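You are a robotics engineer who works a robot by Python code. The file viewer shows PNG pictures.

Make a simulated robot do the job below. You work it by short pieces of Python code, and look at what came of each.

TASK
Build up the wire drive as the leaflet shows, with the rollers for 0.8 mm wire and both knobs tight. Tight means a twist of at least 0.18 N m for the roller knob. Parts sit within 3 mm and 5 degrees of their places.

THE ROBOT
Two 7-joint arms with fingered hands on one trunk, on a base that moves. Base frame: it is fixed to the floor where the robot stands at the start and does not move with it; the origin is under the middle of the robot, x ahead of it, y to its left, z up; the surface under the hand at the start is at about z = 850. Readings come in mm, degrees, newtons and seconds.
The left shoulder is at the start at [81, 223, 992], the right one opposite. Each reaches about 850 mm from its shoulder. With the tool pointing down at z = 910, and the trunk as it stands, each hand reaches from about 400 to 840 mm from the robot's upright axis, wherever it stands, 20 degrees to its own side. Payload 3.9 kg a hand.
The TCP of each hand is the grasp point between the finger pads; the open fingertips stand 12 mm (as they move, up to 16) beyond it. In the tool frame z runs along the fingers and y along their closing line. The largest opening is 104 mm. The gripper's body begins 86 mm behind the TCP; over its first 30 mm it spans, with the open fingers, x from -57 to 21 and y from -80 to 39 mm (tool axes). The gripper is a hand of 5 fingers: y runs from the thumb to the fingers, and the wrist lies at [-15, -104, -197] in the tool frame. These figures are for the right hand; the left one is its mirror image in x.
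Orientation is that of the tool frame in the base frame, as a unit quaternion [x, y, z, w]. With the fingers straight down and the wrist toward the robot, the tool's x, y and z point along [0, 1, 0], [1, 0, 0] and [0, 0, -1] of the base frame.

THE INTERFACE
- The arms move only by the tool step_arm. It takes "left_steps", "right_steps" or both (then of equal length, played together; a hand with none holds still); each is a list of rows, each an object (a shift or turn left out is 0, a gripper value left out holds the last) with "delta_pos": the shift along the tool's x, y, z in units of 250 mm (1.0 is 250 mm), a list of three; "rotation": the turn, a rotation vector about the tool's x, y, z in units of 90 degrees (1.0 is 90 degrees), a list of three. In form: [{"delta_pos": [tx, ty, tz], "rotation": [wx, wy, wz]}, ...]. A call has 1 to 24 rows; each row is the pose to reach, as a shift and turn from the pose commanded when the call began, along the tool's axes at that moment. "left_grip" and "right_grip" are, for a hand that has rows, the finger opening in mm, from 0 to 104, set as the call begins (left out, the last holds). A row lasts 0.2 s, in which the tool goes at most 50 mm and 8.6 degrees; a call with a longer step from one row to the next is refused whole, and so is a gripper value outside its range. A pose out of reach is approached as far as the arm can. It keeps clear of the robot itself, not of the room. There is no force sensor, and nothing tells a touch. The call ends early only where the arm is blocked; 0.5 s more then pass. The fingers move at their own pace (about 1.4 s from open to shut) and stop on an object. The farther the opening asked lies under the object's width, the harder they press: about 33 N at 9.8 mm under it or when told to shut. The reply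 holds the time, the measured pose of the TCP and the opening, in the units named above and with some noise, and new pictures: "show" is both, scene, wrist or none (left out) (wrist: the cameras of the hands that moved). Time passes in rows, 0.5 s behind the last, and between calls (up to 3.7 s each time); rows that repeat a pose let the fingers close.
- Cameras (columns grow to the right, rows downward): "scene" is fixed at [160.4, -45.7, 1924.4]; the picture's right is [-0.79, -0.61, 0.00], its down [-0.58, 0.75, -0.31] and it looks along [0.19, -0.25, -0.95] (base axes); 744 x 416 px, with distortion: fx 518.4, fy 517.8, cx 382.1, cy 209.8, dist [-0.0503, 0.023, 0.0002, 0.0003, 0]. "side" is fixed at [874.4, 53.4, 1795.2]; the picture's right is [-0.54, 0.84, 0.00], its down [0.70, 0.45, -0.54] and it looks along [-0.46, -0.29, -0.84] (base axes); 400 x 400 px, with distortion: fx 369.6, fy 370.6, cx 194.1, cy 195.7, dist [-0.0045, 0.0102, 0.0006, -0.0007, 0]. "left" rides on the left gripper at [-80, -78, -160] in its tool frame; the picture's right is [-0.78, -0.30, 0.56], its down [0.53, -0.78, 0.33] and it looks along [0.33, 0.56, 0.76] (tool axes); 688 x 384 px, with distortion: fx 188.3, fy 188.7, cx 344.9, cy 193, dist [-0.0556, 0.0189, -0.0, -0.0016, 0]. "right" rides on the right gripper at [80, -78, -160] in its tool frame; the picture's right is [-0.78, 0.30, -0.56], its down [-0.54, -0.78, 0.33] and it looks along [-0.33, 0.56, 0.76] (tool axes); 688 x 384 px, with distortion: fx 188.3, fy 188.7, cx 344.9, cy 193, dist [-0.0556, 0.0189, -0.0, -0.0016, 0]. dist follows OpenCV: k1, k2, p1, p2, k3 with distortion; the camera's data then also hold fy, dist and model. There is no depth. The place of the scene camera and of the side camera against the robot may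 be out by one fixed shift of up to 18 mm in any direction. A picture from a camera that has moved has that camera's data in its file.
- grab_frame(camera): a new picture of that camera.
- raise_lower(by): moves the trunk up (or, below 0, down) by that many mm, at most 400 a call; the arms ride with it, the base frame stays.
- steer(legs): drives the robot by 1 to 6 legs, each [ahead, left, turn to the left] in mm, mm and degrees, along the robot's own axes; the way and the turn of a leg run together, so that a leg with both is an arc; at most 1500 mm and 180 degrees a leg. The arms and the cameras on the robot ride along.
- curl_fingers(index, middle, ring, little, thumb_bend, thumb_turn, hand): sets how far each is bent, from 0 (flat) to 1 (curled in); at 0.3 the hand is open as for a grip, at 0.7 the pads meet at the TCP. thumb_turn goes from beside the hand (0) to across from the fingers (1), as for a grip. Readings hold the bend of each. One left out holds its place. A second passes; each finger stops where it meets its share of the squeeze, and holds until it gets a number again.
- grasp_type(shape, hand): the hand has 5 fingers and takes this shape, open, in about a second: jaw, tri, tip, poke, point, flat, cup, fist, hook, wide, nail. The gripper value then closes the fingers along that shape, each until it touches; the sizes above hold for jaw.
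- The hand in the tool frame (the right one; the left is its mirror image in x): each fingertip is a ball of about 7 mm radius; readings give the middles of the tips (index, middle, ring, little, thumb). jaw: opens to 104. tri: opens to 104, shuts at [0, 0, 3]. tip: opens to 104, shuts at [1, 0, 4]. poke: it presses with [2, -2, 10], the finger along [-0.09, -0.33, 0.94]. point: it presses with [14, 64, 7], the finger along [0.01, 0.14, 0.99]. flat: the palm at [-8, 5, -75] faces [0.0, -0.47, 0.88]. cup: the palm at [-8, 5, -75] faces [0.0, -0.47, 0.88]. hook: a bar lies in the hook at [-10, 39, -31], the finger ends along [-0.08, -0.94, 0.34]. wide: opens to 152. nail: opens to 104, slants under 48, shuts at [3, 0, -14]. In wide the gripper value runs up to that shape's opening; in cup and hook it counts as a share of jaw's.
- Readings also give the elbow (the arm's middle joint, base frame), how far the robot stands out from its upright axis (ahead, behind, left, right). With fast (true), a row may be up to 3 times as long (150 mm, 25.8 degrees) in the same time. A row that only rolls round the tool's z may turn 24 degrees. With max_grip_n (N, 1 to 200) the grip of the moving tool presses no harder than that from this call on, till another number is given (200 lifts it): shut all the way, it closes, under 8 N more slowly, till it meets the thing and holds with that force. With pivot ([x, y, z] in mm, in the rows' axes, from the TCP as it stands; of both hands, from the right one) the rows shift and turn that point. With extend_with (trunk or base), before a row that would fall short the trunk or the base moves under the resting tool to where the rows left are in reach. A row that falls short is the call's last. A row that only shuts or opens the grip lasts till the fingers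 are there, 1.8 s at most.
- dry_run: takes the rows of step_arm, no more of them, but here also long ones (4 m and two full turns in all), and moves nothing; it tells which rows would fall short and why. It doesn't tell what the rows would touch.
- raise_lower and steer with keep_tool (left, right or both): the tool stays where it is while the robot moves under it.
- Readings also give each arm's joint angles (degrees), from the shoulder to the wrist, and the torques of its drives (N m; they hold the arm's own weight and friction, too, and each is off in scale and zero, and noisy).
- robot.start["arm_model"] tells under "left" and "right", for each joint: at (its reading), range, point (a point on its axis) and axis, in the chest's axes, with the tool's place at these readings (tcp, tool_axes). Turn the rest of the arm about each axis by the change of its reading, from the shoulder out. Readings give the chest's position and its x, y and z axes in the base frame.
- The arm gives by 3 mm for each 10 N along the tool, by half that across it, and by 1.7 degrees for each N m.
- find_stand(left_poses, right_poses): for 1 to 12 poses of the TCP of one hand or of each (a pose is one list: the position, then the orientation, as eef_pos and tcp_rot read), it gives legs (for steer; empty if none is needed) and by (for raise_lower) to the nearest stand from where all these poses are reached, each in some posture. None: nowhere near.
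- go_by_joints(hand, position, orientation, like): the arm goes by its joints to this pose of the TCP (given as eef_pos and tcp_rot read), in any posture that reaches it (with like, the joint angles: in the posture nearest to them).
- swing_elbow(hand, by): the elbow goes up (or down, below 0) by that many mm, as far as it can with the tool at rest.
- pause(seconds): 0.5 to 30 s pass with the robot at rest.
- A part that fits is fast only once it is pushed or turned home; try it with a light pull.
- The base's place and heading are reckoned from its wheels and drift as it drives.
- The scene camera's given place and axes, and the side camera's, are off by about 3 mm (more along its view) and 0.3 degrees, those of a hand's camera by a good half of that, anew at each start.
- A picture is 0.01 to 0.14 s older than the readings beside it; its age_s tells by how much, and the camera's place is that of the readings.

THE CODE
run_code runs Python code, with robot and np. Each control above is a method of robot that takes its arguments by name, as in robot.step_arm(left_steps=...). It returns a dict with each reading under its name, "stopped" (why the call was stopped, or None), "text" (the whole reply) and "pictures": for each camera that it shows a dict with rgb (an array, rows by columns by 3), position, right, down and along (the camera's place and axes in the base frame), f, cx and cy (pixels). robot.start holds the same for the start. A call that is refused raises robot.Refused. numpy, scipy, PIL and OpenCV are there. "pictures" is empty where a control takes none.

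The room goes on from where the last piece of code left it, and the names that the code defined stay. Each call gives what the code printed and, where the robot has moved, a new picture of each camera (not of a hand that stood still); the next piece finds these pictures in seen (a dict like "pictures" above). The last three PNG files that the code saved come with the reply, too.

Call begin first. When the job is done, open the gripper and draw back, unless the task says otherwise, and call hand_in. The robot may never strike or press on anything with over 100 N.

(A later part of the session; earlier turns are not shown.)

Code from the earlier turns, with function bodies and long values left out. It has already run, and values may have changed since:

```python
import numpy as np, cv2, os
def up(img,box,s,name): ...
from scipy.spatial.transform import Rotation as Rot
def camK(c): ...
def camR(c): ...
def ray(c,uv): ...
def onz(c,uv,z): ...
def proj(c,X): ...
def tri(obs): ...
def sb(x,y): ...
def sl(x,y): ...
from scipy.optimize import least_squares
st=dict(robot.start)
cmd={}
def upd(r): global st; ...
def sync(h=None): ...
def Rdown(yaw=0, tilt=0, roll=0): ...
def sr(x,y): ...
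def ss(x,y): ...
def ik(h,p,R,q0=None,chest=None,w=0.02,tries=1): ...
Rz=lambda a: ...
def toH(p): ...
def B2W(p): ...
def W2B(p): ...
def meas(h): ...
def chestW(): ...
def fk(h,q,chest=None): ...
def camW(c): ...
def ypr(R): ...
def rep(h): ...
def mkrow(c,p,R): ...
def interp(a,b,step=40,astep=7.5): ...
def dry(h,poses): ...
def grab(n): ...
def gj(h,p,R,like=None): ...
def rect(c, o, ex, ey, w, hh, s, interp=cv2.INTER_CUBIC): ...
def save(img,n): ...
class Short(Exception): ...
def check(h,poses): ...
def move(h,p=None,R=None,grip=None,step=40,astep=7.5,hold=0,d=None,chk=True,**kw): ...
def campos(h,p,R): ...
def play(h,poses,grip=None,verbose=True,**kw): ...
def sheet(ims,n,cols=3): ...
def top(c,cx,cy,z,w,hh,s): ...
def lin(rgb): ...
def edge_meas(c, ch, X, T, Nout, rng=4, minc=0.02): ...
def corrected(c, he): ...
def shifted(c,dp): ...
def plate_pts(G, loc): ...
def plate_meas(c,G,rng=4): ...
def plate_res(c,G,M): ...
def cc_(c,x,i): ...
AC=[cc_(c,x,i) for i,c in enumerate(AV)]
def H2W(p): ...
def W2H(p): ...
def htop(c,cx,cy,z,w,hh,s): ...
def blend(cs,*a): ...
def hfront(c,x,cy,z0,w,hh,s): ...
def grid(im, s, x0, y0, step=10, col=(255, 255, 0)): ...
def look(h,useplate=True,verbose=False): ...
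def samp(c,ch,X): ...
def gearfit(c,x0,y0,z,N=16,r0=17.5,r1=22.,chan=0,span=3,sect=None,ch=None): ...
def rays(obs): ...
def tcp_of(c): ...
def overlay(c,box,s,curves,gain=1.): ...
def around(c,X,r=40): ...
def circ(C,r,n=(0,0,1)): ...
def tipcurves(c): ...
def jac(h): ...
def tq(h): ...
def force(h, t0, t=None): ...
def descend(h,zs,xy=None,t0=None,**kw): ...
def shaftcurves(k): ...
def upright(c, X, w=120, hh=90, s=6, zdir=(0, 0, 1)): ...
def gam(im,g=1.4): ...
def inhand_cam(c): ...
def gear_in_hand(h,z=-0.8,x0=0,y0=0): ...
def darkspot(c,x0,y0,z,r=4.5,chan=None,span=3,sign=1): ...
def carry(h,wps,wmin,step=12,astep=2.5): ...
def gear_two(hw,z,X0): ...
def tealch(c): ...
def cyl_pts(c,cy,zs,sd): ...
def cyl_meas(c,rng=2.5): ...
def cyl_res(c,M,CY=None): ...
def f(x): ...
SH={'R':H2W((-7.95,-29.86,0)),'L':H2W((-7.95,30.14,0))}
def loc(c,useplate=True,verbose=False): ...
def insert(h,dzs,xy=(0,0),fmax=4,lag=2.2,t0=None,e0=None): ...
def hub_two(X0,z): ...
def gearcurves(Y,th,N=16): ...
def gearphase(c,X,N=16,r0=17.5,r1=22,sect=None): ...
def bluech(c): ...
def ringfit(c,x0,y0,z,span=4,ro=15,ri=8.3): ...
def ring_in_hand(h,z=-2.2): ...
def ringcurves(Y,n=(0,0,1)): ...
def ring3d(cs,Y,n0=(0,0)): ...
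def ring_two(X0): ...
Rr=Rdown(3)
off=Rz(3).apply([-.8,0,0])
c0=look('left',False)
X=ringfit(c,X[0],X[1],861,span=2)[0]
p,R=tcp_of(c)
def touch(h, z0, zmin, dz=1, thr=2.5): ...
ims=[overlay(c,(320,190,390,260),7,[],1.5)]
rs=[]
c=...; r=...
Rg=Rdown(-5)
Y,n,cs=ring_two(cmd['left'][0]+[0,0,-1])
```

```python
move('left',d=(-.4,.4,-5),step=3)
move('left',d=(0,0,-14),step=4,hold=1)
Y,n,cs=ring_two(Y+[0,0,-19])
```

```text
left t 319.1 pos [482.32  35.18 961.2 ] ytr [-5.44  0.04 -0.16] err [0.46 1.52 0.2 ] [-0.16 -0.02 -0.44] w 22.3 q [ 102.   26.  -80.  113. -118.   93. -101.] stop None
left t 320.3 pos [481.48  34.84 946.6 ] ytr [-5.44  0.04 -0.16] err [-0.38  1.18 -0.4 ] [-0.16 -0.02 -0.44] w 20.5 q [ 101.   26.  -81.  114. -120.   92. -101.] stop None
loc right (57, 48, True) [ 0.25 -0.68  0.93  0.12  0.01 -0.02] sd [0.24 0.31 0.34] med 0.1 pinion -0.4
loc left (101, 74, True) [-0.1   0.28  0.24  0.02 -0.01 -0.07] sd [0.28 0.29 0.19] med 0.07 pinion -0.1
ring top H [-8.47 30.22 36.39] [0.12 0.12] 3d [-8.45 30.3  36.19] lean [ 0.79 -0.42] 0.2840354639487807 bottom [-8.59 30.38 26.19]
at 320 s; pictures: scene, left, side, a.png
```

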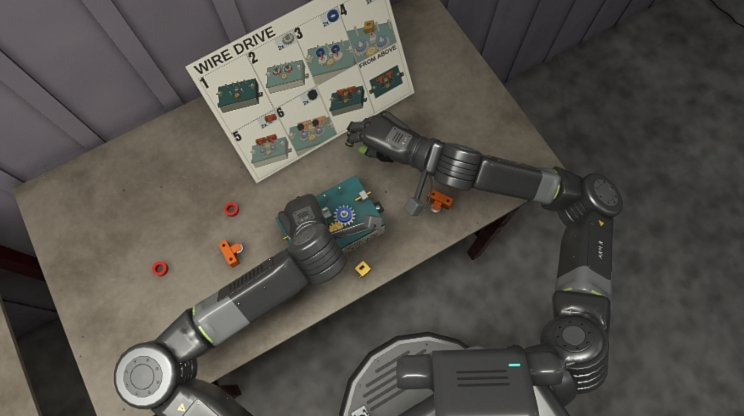

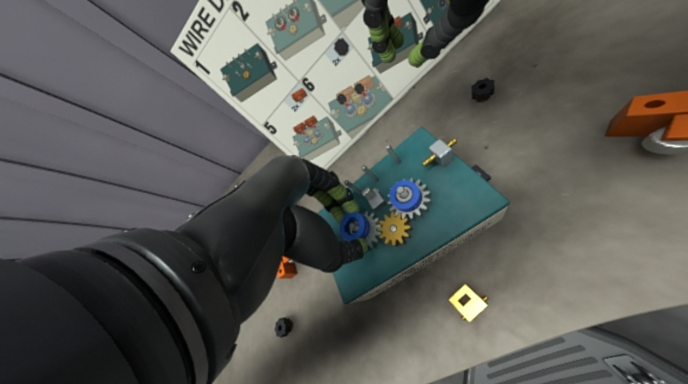

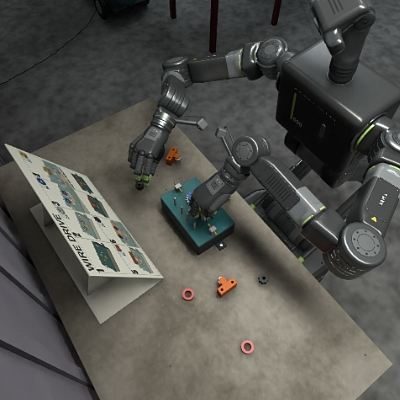

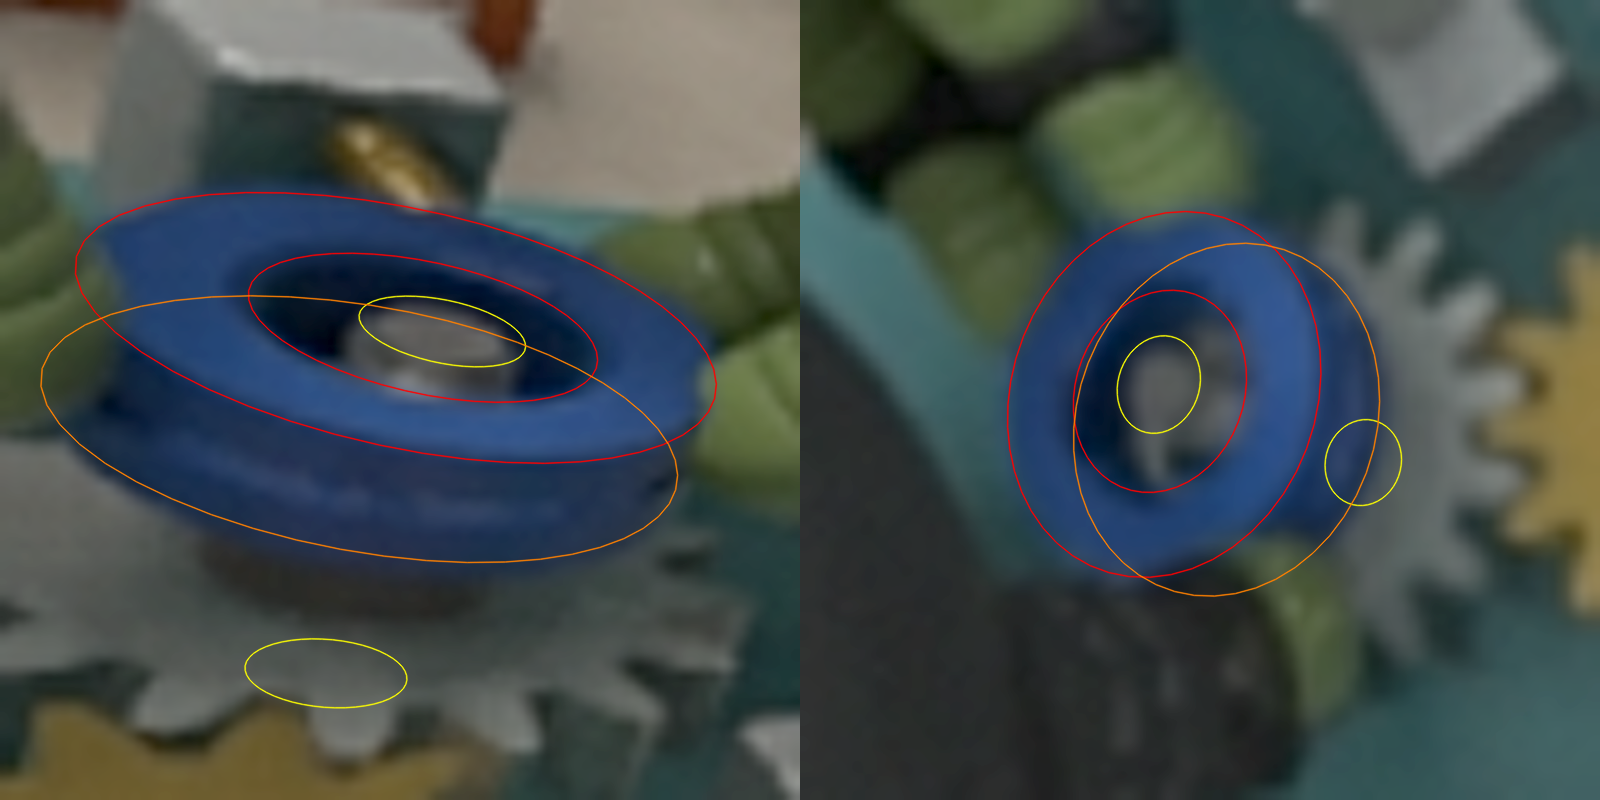

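```python
ok,t0,e0=insert('left',[1,1,1.5,1.5,1.5,1.5,2,2,1,1,1],xy=(.5,.3),fmax=2.8)
Y,n,cs=ring_two(H2W((-8,30.5,max(23.5,W2H(cmd['left'][0])[2]-2.5))))
if W2H(Y)[2]<26:
    move('left',grip=36,hold=5)
    move('left',d=(0,0,14),step=4)
    move('left',d=(0,10,45),step=10,hold=1)
    Y,n,cs=ring_two(H2W((-8,30,23.5)))
```

```text
H z 37.8 err [-0.78  0.92  0.6 ] F [0. 0. 0.] w 20.5
H z 36.8 err [-0.49  1.26 -0.9 ] F [-0.15  0.08  0.23] w 20.5
H z 35.3 err [0.54 0.06 0.5 ] F [-0.79 -0.4  -0.63] w 20.5
H z 33.8 err [-0.5  -1.88 -1.3 ] F [-0.71 -0.06  0.77] w 20.4
H z 32.3 err [ 0.43 -0.2  -0.3 ] F [-1.33  0.22  0.55] w 20.4
H z 30.8 err [-0.87  0.34 -0.4 ] F [-0.86 -0.13  0.68] w 20.4
H z 28.8 err [ 0.29 -0.91 -0.8 ] F [-1.03 -0.05  0.66] w 20.4
H z 26.8 err [-0.98 -0.46 -0.6 ] F [-1.74  0.59  0.9 ] w 20.4
H z 25.8 err [-0.51 -0.81 -0.8 ] F [-0.59 -0.18 -1.03] w 20.4
H z 24.8 err [-0.32 -0.73  0.1 ] F [ 0.57  0.27 -2.34] w 20.4
H z 23.8 err [ 0.39 -0.11  0.6 ] F [-1.88  1.45 -3.16] w 20.5
contact
loc right (56, 50, True) [ 0.29 -0.21  0.89 -0.01 -0.01 -0.05] sd [0.25 0.23 0.29] med 0.08 pinion -0.4
loc left (100, 50, True) [ 0.45  0.22  0.15  0.03  0.   -0.08] sd [0.28 0.28 0.17] med 0.07 pinion 0.2
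ring top H [-8.32 29.88 24.08] [0.19 0.19] 3d [-8.41 29.72 24.28] lean [-0.56 -2.42] 0.19061875657141142 bottom [-8.3  30.14 14.29]
left t 327.8 pos [482.8   35.06 930.3 ] ytr [-5.44  0.04 -0.16] err [ 0.44  1.1  -1.7 ] [-0.16 -0.02 -0.44] w 35.4 q [ 100.   26.  -83.  115. -122.   91. -100.] stop None
left t 329.1 pos [482.98  35.67 944.4 ] ytr [-5.44  0.04 -0.16] err [ 0.62  1.71 -1.6 ] [-0.16 -0.02 -0.44] w 35.4 q [ 101.   26.  -82.  114. -120.   92. -101.] stop None
left t 330.4 pos [481.17  44.55 990.8 ] ytr [-5.18  0.04 -0.16] err [-1.18  0.59 -0.2 ] [-0.16 -0.02 -0.18] w 35.4 q [ 105.   27.  -78.  113. -114.   94. -104.] stop None
loc right (79, 72, True) [ 0.54 -0.19  0.83  0.01 -0.01  0.04] sd [0.23 0.21 0.28] med 0.09 pinion -0.3
loc left (133, 114, False) [-0.73  0.23 -0.44  0.06 -0.   -0.02] sd [0.36 0.36 0.21] med 0.08 pinion None
ring top H [-8.54 29.99 23.86] [0.05 0.05] 3d [-8.63 29.9  24.17] lean [-0.27 -0.9 ] 0.11371295298893437 bottom [-8.58 30.05 14.17]
at 330 s; pictures: scene, left, side, a.png
```

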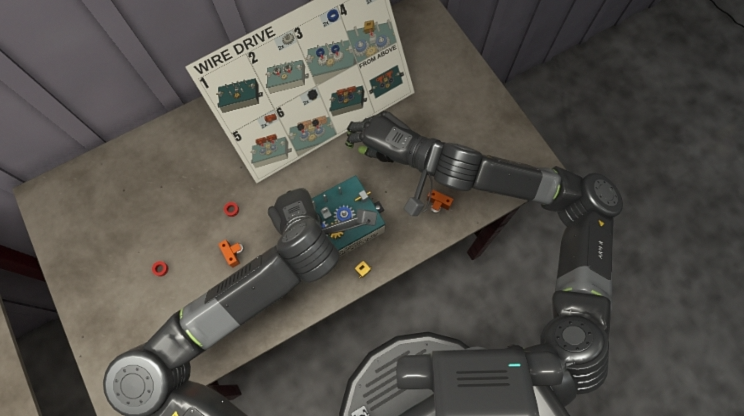

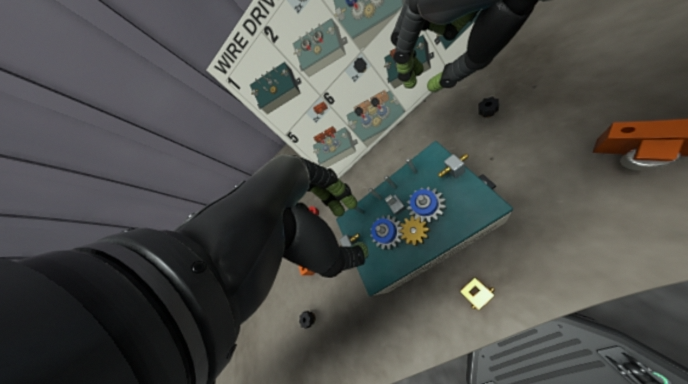

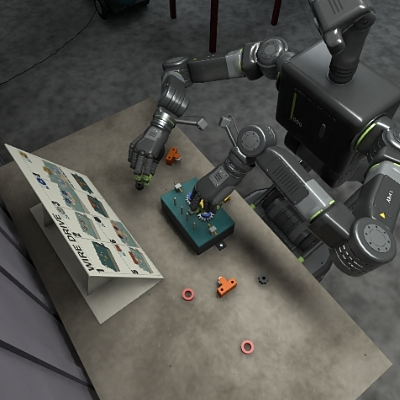

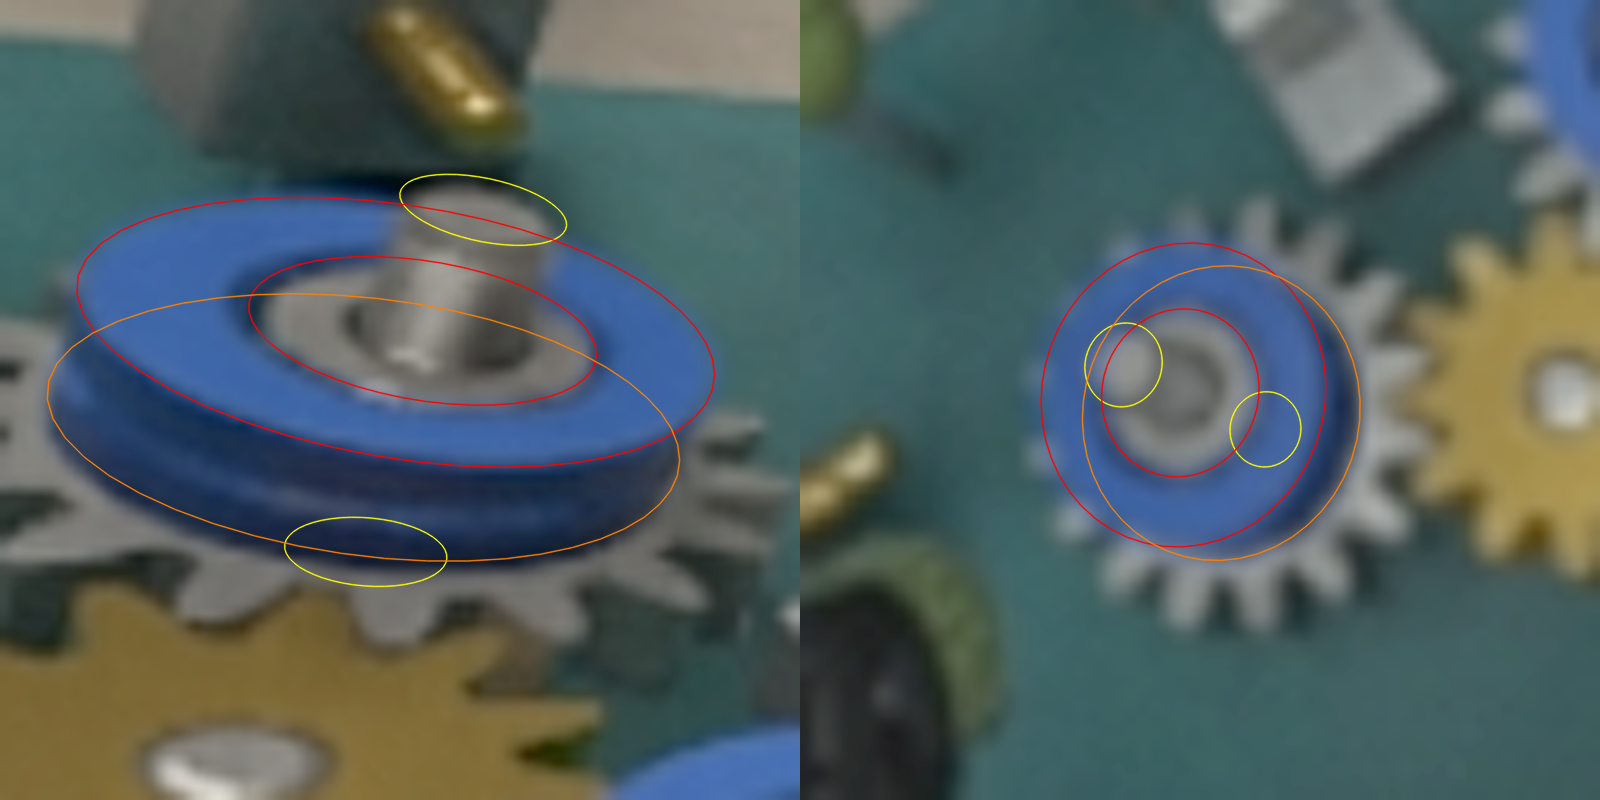

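```python
move('left',(500,170,1000),Rdown(-10,10))
move('right',(520,-150,1000),Rdown(20,20))
r=upd(robot.raise_lower(by=80));print(r['stopped'],st['chest position'],st['trunk travel left (down, up)']);sync();rep('left');rep('right')
GV=[]
for p,R in [((400,-70,985),Rdown(0)),((385,-50,975),Rdown(40)),((420,-50,985),Rdown(-30))]:
    try:
        move('right',p,R,hold=1);GV.append(look('right',True,True))
    except Short as e:print(e)
sheet([grid(top(c,380,-12,864,60,60,8),8,18,410) for c in GV+[AC[6],AC[9],AC[8]]],'a.png',3)
```

```text
left t 331.8 pos [ 499.93  170.38 1000.6 ] ytr [-10.35  10.06  -0.01] err [-0.07  0.38  0.6 ] [-0.02 -0.06 -0.35] w 35.4 q [ 101.   53.  -74.  124. -118.   80. -120.] stop None
right t 333.6 pos [ 522.28 -152.92  996.9 ] ytr [19.76 19.63  0.03] err [ 2.28 -2.92 -3.1 ] [-0.1   0.36 -0.24] w 10.2 q [ 73.  51. -45. 125.  51. -78.  42.] stop None
None [-29.3, -36.1, 1163.7] [-279.0, 113.0]
left t 335.2 pos [ 501.34  171.17 1077.6 ] ytr [-10.26   9.75  -0.11] err [0. 0. 0.] [0. 0. 0.] w 35.4 q [  89.   50.  -66.  118. -121.   82. -126.] stop None
right t 335.2 pos [ 522.71 -150.8  1077.3 ] ytr [19.69 19.72 -0.37] err [0. 0. 0.] [0. 0. 0.] w 10.2 q [ 62.  43. -37. 120.  47. -82.  35.] stop None
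right t 336.9 pos [398.9  -67.66 986.8 ] ytr [-0.03 -0.09  0.48] err [-1.1   2.34  1.8 ] [ 0.48  0.09 -0.03] w 10.2 q [  70.   29.  -61.  131.   44. -114.   79.] stop None
loc right (111, 80, False) [ 0.37 -0.13  0.46  0.03 -0.02 -0.  ] sd [0.41 0.38 0.33] med 0.1 pinion None
right t 339.3 pos [383.85 -49.94 977.4 ] ytr [39.87  0.21  0.3 ] err [-1.15  0.06  2.4 ] [ 0.36  0.03 -0.13] w 10.2 q [ 69.  40. -62. 131.  58. -84.  43.] stop None
loc right (66, 14, False) [ 0.84 -1.95  0.5  -0.04 -0.04 -0.11] sd [1.   0.83 0.76] med 0.07 pinion None
right t 342.0 pos [418.04 -49.22 987.  ] ytr [-30.25  -0.11   0.04] err [-1.96  0.78  2.  ] [ 0.09  0.08 -0.25] w 10.2 q [  92.   21.  -85.  118.   60. -116.  120.] stop None
loc right (140, 110, False) [-0.52 -0.67  0.27 -0.04  0.03  0.03] sd [0.36 0.35 0.25] med 0.08 pinion None
at 342 s; pictures: scene, right, left, side, a.png
```

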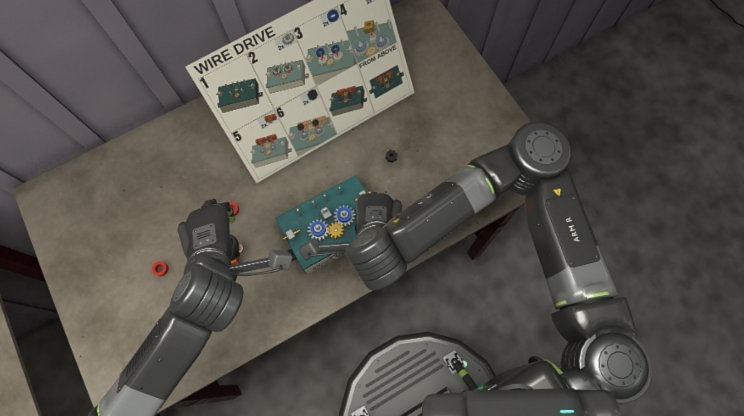

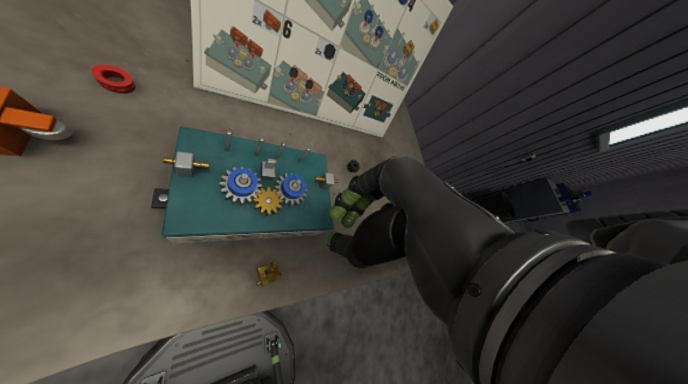

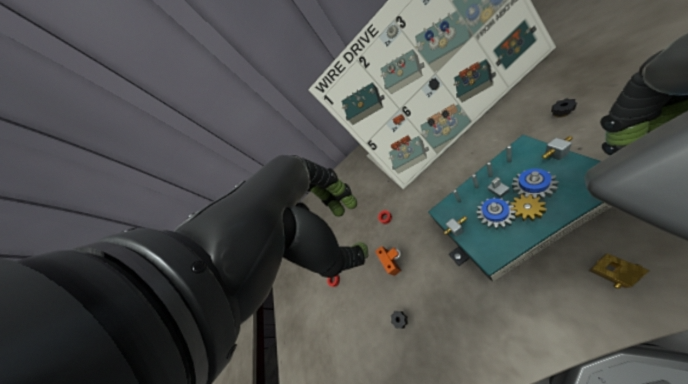

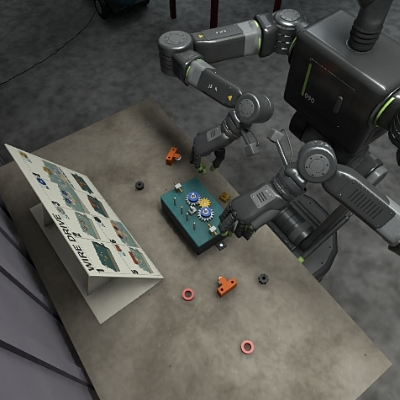

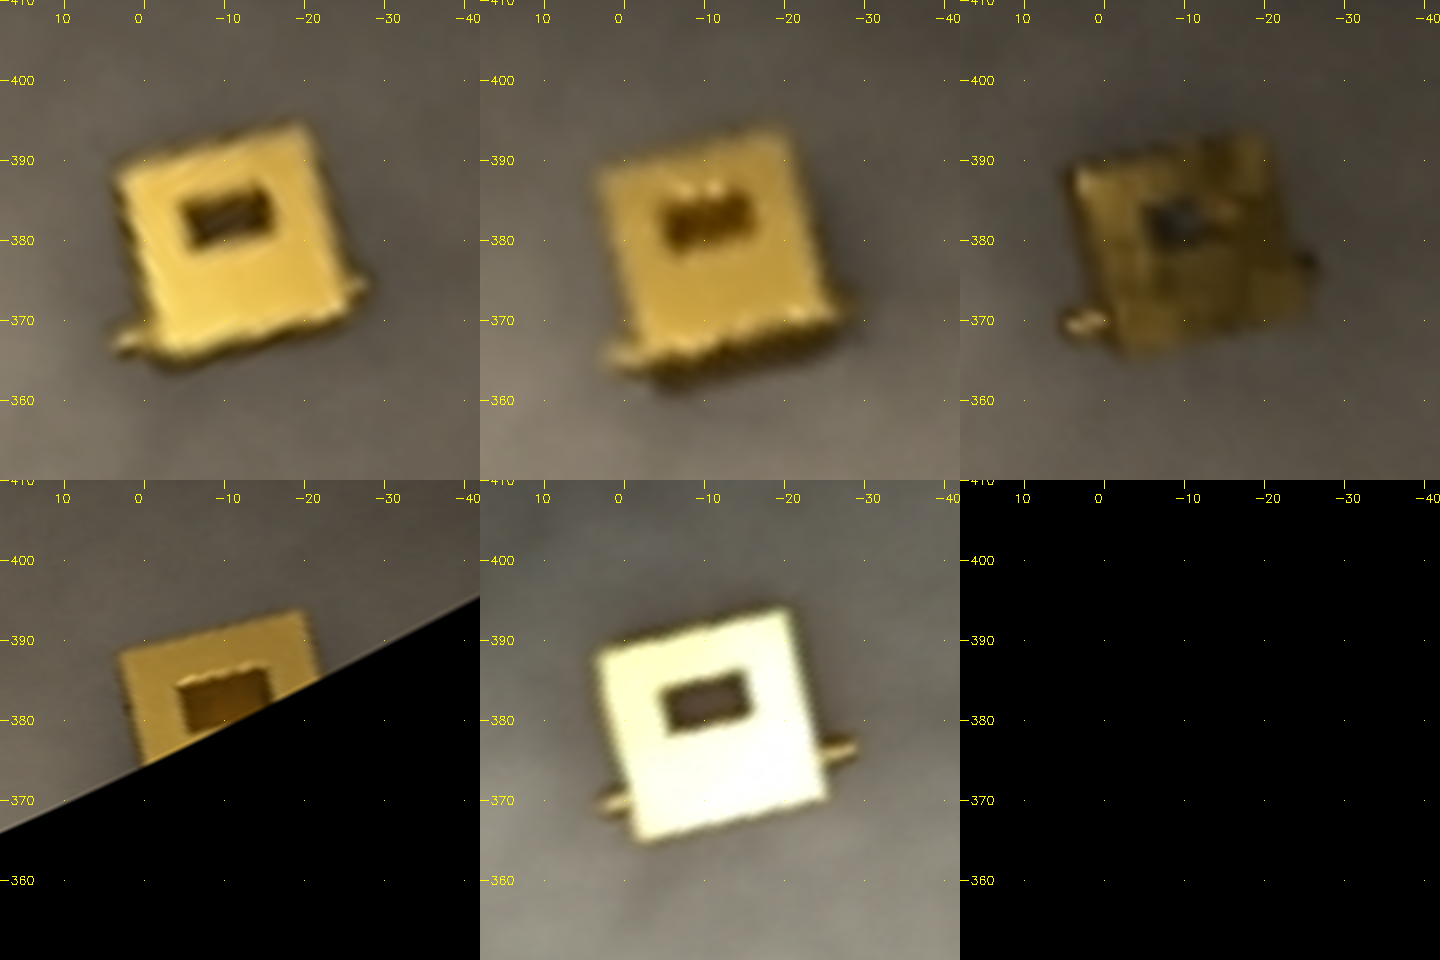

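```python
def yelch(c):
    im=lin(c['rgb']);return (im[...,0]+im[...,1])/2-.5*im[...,2]
def rectpts(w,d,n=14,m=.8):
    # rectangle d along x, w along y: points, outward normals
    P_=[];N_=[];u=np.linspace(-m,m,n)
    for s in(1,-1):
        P_+=[np.c_[np.full(n,s*d/2),u*w/2,0*u],np.c_[u*d/2,np.full(n,s*w/2),0*u]];N_+=[np.tile([s,0,0.],(n,1)),np.tile([0,s,0.],(n,1))]
    return np.vstack(P_),np.vstack(N_)
def circpts(r,n=20):
    ph=np.linspace(0,2*np.pi,n,endpoint=False);N=np.c_[np.cos(ph),np.sin(ph),0*ph];return N*r,N
def poseR(x):return Rot.from_rotvec(np.radians([-x[5],x[4],0]))*Rz(x[3])
def modelfit(cs,model,chf,x0,sig=(5,5,5,10,1e-3,1e-3),rng=(3,2,1.5),minc=.02):
    # model: list of (points, outward normals, tangents); x = x,y,z,yaw,lean x,lean y
    x0=np.array(x0,float);x=x0.copy();chs=[chf(c) for c in cs]
    for rg in rng:
        R=poseR(x);ms=[]
        for c,ch in zip(cs,chs):
            for Pm,Nm in model:
                uv,nn,ok,s_=edge_meas(c,ch,R.apply(Pm)+x[:3],R.apply(np.cross(Nm,[0,0,1])),R.apply(Nm),rg,minc)
                if ok.sum()>4:ok&=s_>.35*np.percentile(s_[ok],75)
                ms.append((c,Pm[ok],Nm[ok],uv[ok],nn[ok]))
        def f(p):
            R=poseR(p);return np.concatenate([((proj(c,R.apply(Pm+Nm*p[6+i])+p[:3])-uv)*nn).sum(1)/.3 for i,(c,Pm,Nm,uv,nn) in enumerate(ms) if len(Pm)]+[p[6:]/.2,(p[:6]-x0)/sig])
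        s=least_squares(f,np.r_[x,np.zeros(len(ms))],loss='cauchy');x=s.x[:6]
    return x,[len(m[1]) for m in ms],s.x[6:],np.median(np.abs(s.fun))*.3
a,b=rectpts(24,24);a2,b2=rectpts(11,7,7,.7);GUIDE=[(a,b),(a2+[3,0,0],-b2)]
for c in (GV[0],GV[1],AC[9],AC[0],AC[2]): print(modelfit([c],GUIDE,yelch,[379.6,-11,864,12,0,0],sig=(5,5,1e-3,10,1e-3,1e-3)))
xg=modelfit([GV[0],GV[1],AC[9],AC[0],AC[2],AC[11],AC[7]],GUIDE,yelch,[379.6,-11,864,12,0,0]);print(xg);xg=xg[0]
move('left',(520,230,1040),Rdown(-10,10),grip=10)
Rp=Rdown(xg[3]+90,0,-12)
print(ik('right',np.array((381,-10.6,863)),Rp,np.array([70,40,-62,120,90,-60,-40.])))
print(check('right',[((390,-40,990),Rdown(40)),((381,-10.6,960),Rp),((381,-10.6,863),Rp),((381,-10.6,970),Rp),((508,2,970),Rdown(90.5,0,-12)),((508,2,930),Rdown(90.5,0,-12))]))
```

```text
(array([379.75, -11.34, 864.  ,  13.82,  -0.  ,   0.  ]), [56, 28], array([-0.09,  0.22]), np.float64(0.07397658533448007))
(array([379.21, -11.29, 864.  ,  14.17,  -0.  ,  -0.  ]), [56, 28], array([-0.07,  0.06]), np.float64(0.10683551764555745))
(array([379.28, -11.02, 864.  ,  13.23,  -0.  ,  -0.  ]), [55, 28], array([0.14, 0.45]), np.float64(0.10920759994637376))
(array([379.34, -11.32, 864.  ,  14.09,  -0.  ,  -0.  ]), [56, 28], array([-0.07,  0.24]), np.float64(0.10352999870499295))
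(array([379.19, -11.22, 864.  ,  13.54,   0.  ,  -0.  ]), [56, 28], array([-0.11,  0.16]), np.float64(0.09066684343840627))
(array([379.44, -11.13, 864.76,  13.49,   0.  ,  -0.  ]), [56, 28, 56, 28, 55, 28, 56, 28, 56, 28, 56, 28, 56, 28], array([-0.12,  0.25, -0.16,  0.02,  0.1 ,  0.43, -0.12,  0.22, -0.13,  0.18, -0.06,  0.33, -0.13,  0.3 ]), np.float64(0.13186471047334322))
left t 343.5 pos [ 520.05  231.48 1040.1 ] ytr [-9.8  10.27 -0.17] err [0.05 1.48 0.1 ] [-0.22 -0.24  0.2 ] w 10.3 q [  83.   58.  -67.  116. -122.   72. -133.] stop None
(array([ 62.31,  37.54, -72.47, 113.62,  79.23, -60.31, -38.61]), np.float64(0.006352356192963739), np.float64(30.382980044851607))
(True, 'every row is in reach')
at 344 s; pictures: scene, left, side
```

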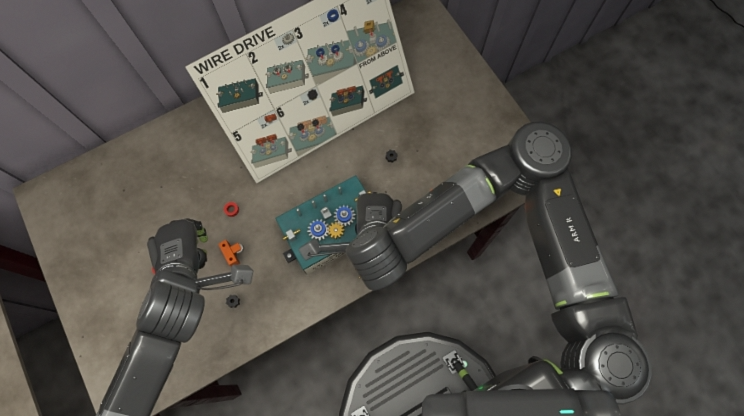

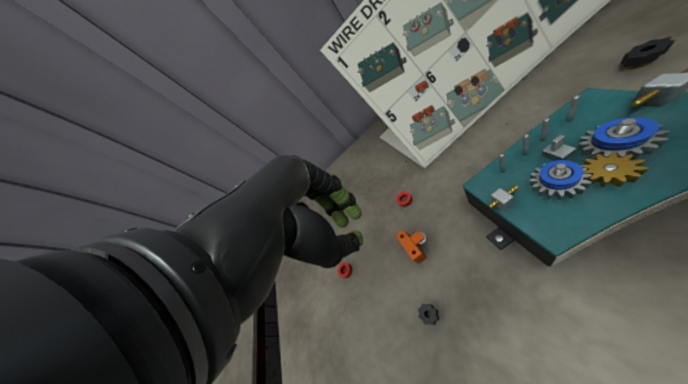

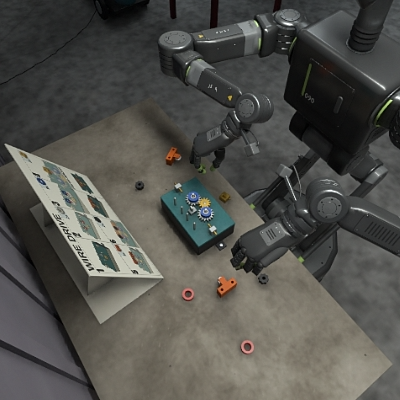

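```python
upd(robot.grasp_type(shape='tip',hand='right'))
Rp=Rdown(103.6,0,-12);fw=Rz(13.6).apply([1,0,0]);pg=xg[:3]+fw*.6
move('right',(390,-40,990),Rdown(40),grip=40)
move('right',(pg[0]-3,pg[1],960),Rp,hold=1)
move('right',(pg[0],pg[1],895),step=12,hold=1)
c=look('right',True,True);r=modelfit([c],GUIDE,yelch,xg,sig=(5,5,1e-3,10,1e-3,1e-3));print(r,tcp_of(c)[0],st['right_fingertips'])
def guidecurves(x):
    R=poseR(x);q=lambda w,d,o,z=0:R.apply(np.array([[d/2,w/2,z],[d/2,-w/2,z],[-d/2,-w/2,z],[-d/2,w/2,z],[d/2,w/2,z]])+[o,0,0])+x[:3]
    return [(q(24,24,0),(255,0,0)),(q(11,7,3),(255,0,0)),(q(24,24,0,-14.5),(255,128,0))]
save(overlay(c,(280,150,420,290),7,guidecurves(r[0])+tipcurves(c),1.4),'a.png')
```

```text
right t 346.9 pos [388.17 -40.71 991.5 ] ytr [40.28  0.12  0.23] err [-1.83 -0.71  1.5 ] [0.25 0.06 0.28] w 39.2 q [ 95.  42. -87. 129.  66. -68.  52.] stop None
right t 349.9 pos [376.15 -11.92 962.7 ] ytr [103.48   0.58 -11.93] err [-0.88 -0.94  2.7 ] [ 0.53  0.2  -0.  ] w 39.2 q [ 92.  40. -89. 118.  98. -52. -32.] stop None
right t 351.6 pos [378.15 -11.54 896.1 ] ytr [103.63   0.23 -12.07] err [-1.87 -0.55  1.1 ] [ 0.23 -0.01  0.08] w 39.2 q [ 85.  40. -94. 116.  90. -47. -34.] stop None
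loc right (37, 18, False) [-0.2  -0.26 -0.89  0.01  0.03 -0.03] sd [0.4  0.4  0.57] med 0.16 pinion None
(array([379.44, -11.13, 864.76,  13.49,   0.  ,  -0.  ]), [0, 0], array([0., 0.]), np.float64(0.0)) [377.1  -12.64 895.79] [[0.0, 27.4, 4.4], [-9.0, -5.0, -47.1], [-24.2, -6.9, -56.0], [-36.0, -8.2, -60.9], [-0.4, -27.7, 4.2]]
at 352 s; pictures: scene, right, side, a.png
```

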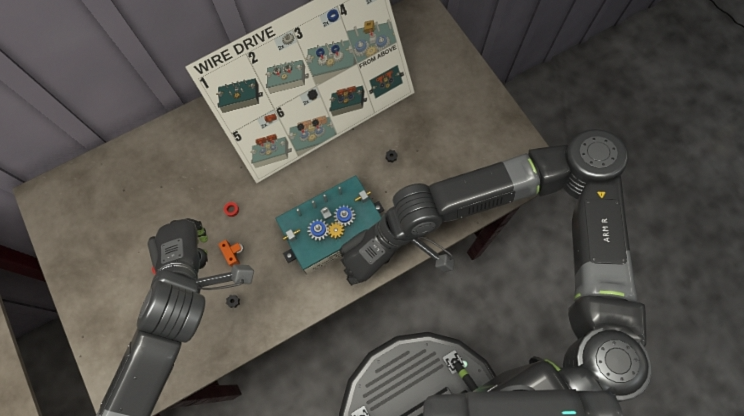

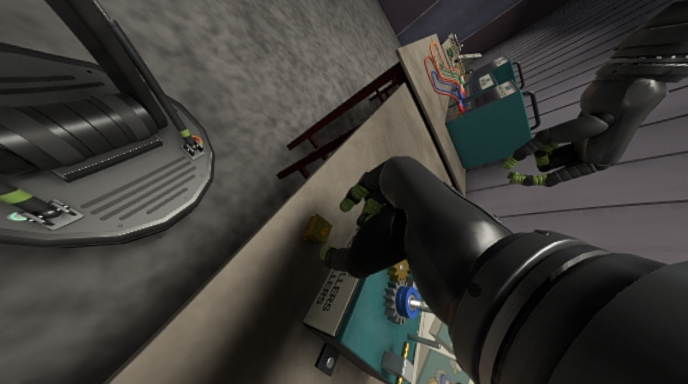

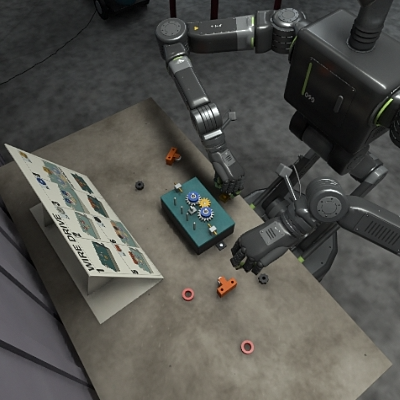

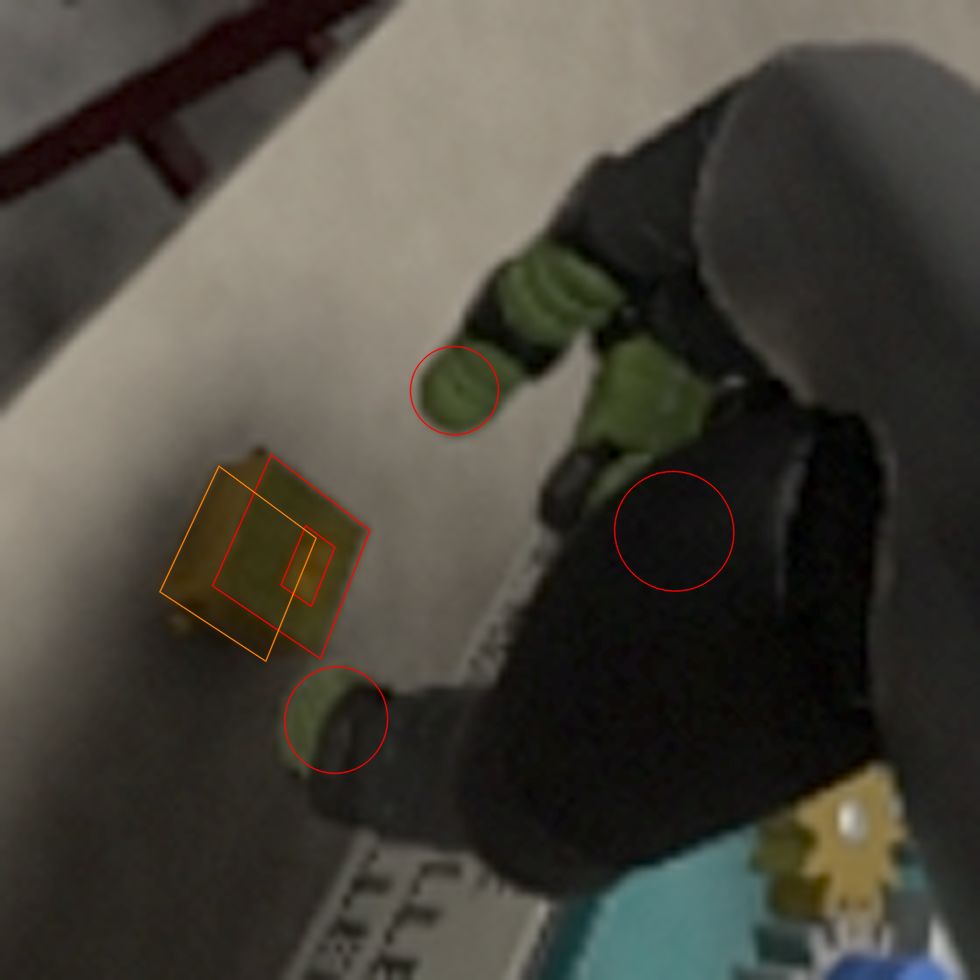

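```python
move('right',d=(2.2,1.1,-12),step=6,hold=1)
t0=descend('right',[879,875,871,868])
c=look('right',True,True);print(tcp_of(c)[0],pg)
im1=overlay(c,(300,180,390,270),8,guidecurves(xg)+tipcurves(c),1.8)
touch('right',865,858.5)
c=look('right',True,True);print(tcp_of(c)[0],pg)
sheet([im1,overlay(c,(300,180,390,270),8,guidecurves(xg)+tipcurves(c),1.8)],'a.png',2)
```

```text
right t 352.6 pos [380.48  -9.82 884.9 ] ytr [103.63   0.22 -11.95] err [-1.75  0.06  1.9 ] [0.19 0.09 0.08] w 39.2 q [ 84.  39. -94. 115.  89. -46. -35.] stop None
z 879 err [-0.52  0.24  1.9 ] F [0. 0. 0.] w 39.2 [14.    0.21  7.37  0.82  0.13  0.7   0.02]
z 875 err [-1.09 -0.75  0.4 ] F [-0.48 -0.46  1.16] w 39.2 [14.63  0.79  7.34  1.14  0.2   0.72  0.05]
z 871 err [-1.49 -1.89  1.9 ] F [-0.33 -0.1   0.45] w 39.2 [14.31  0.2   7.3   1.23  0.09  0.71  0.05]
z 868 err [-1.04  1.76  2.  ] F [0.11 0.07 0.31] w 39.2 [14.42  0.8   7.26  0.94  0.1   0.77  0.01]
[380.92  -9.47 870.99] [380.03 -10.98 864.76]
z 864 meas 867.1 F [-0.12  0.81 -0.43] dt5 [0.07 0.09]
z 863 meas 866.1 F [ 0.17  0.37 -0.24] dt5 [-0.08  0.05]
z 862 meas 863.8 F [-0.28  0.37 -0.07] dt5 [0.02 0.02]
z 861 meas 862.9 F [-0.61 -0.87  0.94] dt5 [ 0.06 -0.12]
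z 860 meas 863.5 F [-0.55 -0.47  0.15] dt5 [-0.05 -0.13]
z 859 meas 864.0 F [-0.27 -1.17 -0.21] dt5 [-0.09 -0.28]
z 858 meas 864.0 F [ 1.31  1.54 -5.33] dt5 [-0.39 -0.19]
loc right (33, 6, False) [ 0.13 -1.03 -1.52 -0.01  0.06 -0.05] sd [0.55 0.52 0.6 ] med 0.18 pinion None
[380.95 -10.04 860.96] [380.03 -10.98 864.76]
at 360 s; pictures: scene, right, side, a.png
```

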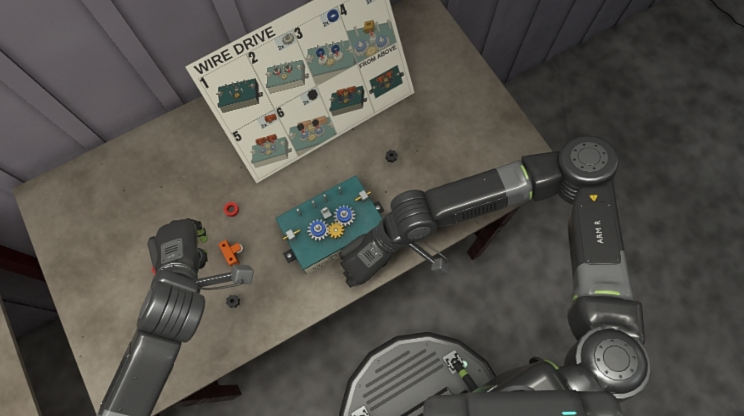

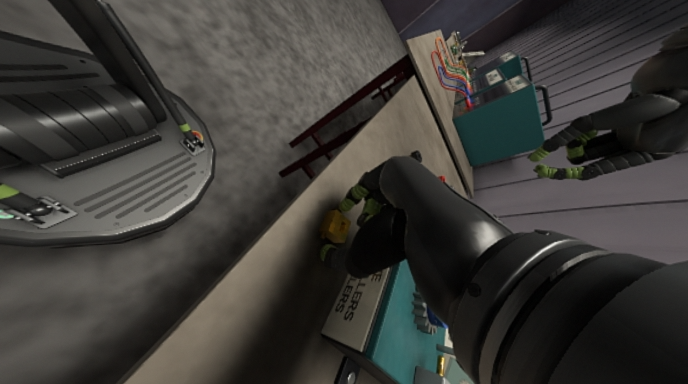

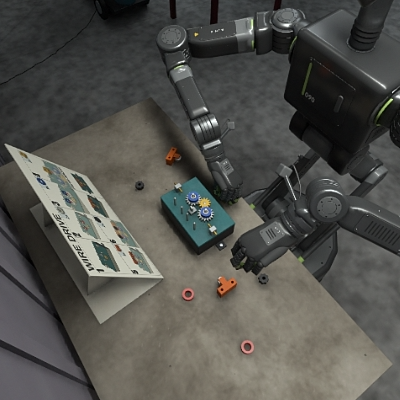

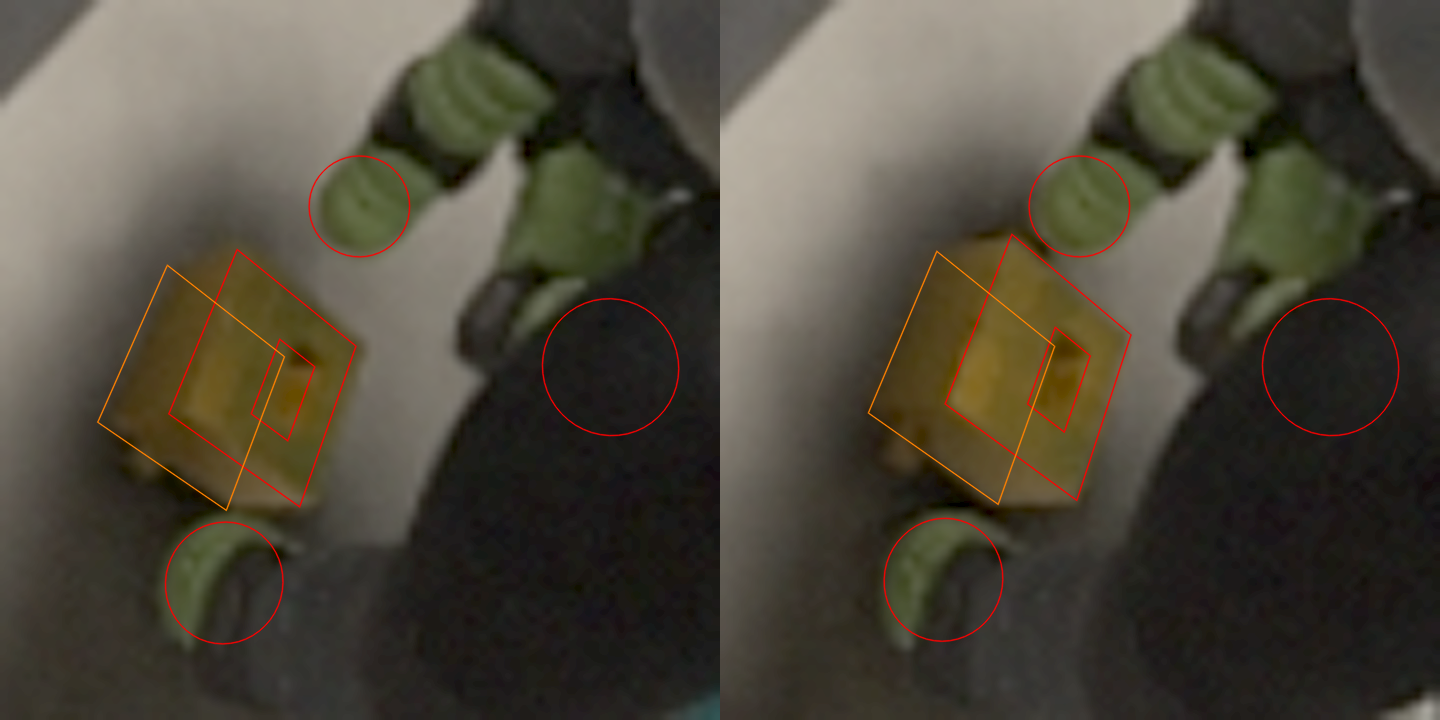

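```python
move('right',d=(-.6,-.7,3.6),step=6,hold=1)
def handpic(h,box=None,s=7):
    c=grab(h);box=box or ((300,185,375,260) if h=='right' else (315,185,390,260));return overlay(c,box,s,[],1.8)
ims=[handpic('right')]
move('right',grip=0,hold=6,max_grip_n=6)
print(np.array(st['right_fingertips'])[[0,4]].ravel());ims.append(handpic('right'))
move('right',d=(0,0,4.5),step=2,hold=1)
for i in range(4):
    ims.append(handpic('right'));print(st['t'],st['right_width'],np.array(st['right_fingertips'])[[0,4]].ravel());upd(robot.pause(seconds=2))
sheet(ims,'a.png',3)
```

```text
right t 360.6 pos [381.25 -10.91 863.9 ] ytr [103.53   0.12 -12.08] err [-0.38 -0.33  2.3 ] [ 0.13 -0.05 -0.05] w 42.5 q [ 81.  39. -95. 114.  87. -44. -36.] stop None
right t 363.5 pos [381.34 -10.88 864.1 ] ytr [103.53   0.12 -12.08] err [-0.28 -0.29  2.5 ] [ 0.13 -0.05 -0.05] w 19.2 q [ 81.  39. -95. 114.  87. -44. -36.] stop None
[ -0.2  15.    4.1  -0.4 -19.5   2.9]
right t 364.6 pos [380.97 -11.03 868.  ] ytr [103.53   0.12 -12.08] err [-0.66 -0.44  1.9 ] [ 0.13 -0.05 -0.05] w 19.2 q [ 81.  39. -95. 114.  87. -45. -36.] stop None
364.6 19.2 [ -0.2  15.    4.1  -0.7 -19.3   3.4]
366.6 19.2 [ -0.2  15.    4.1  -0.7 -19.3   3.4]
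368.6 19.2 [ -0.2  15.    4.1  -0.7 -19.3   3.4]
370.6 19.2 [ -0.2  15.    4.1  -0.7 -19.3   3.4]
at 373 s; pictures: scene, right, side, a.png
```

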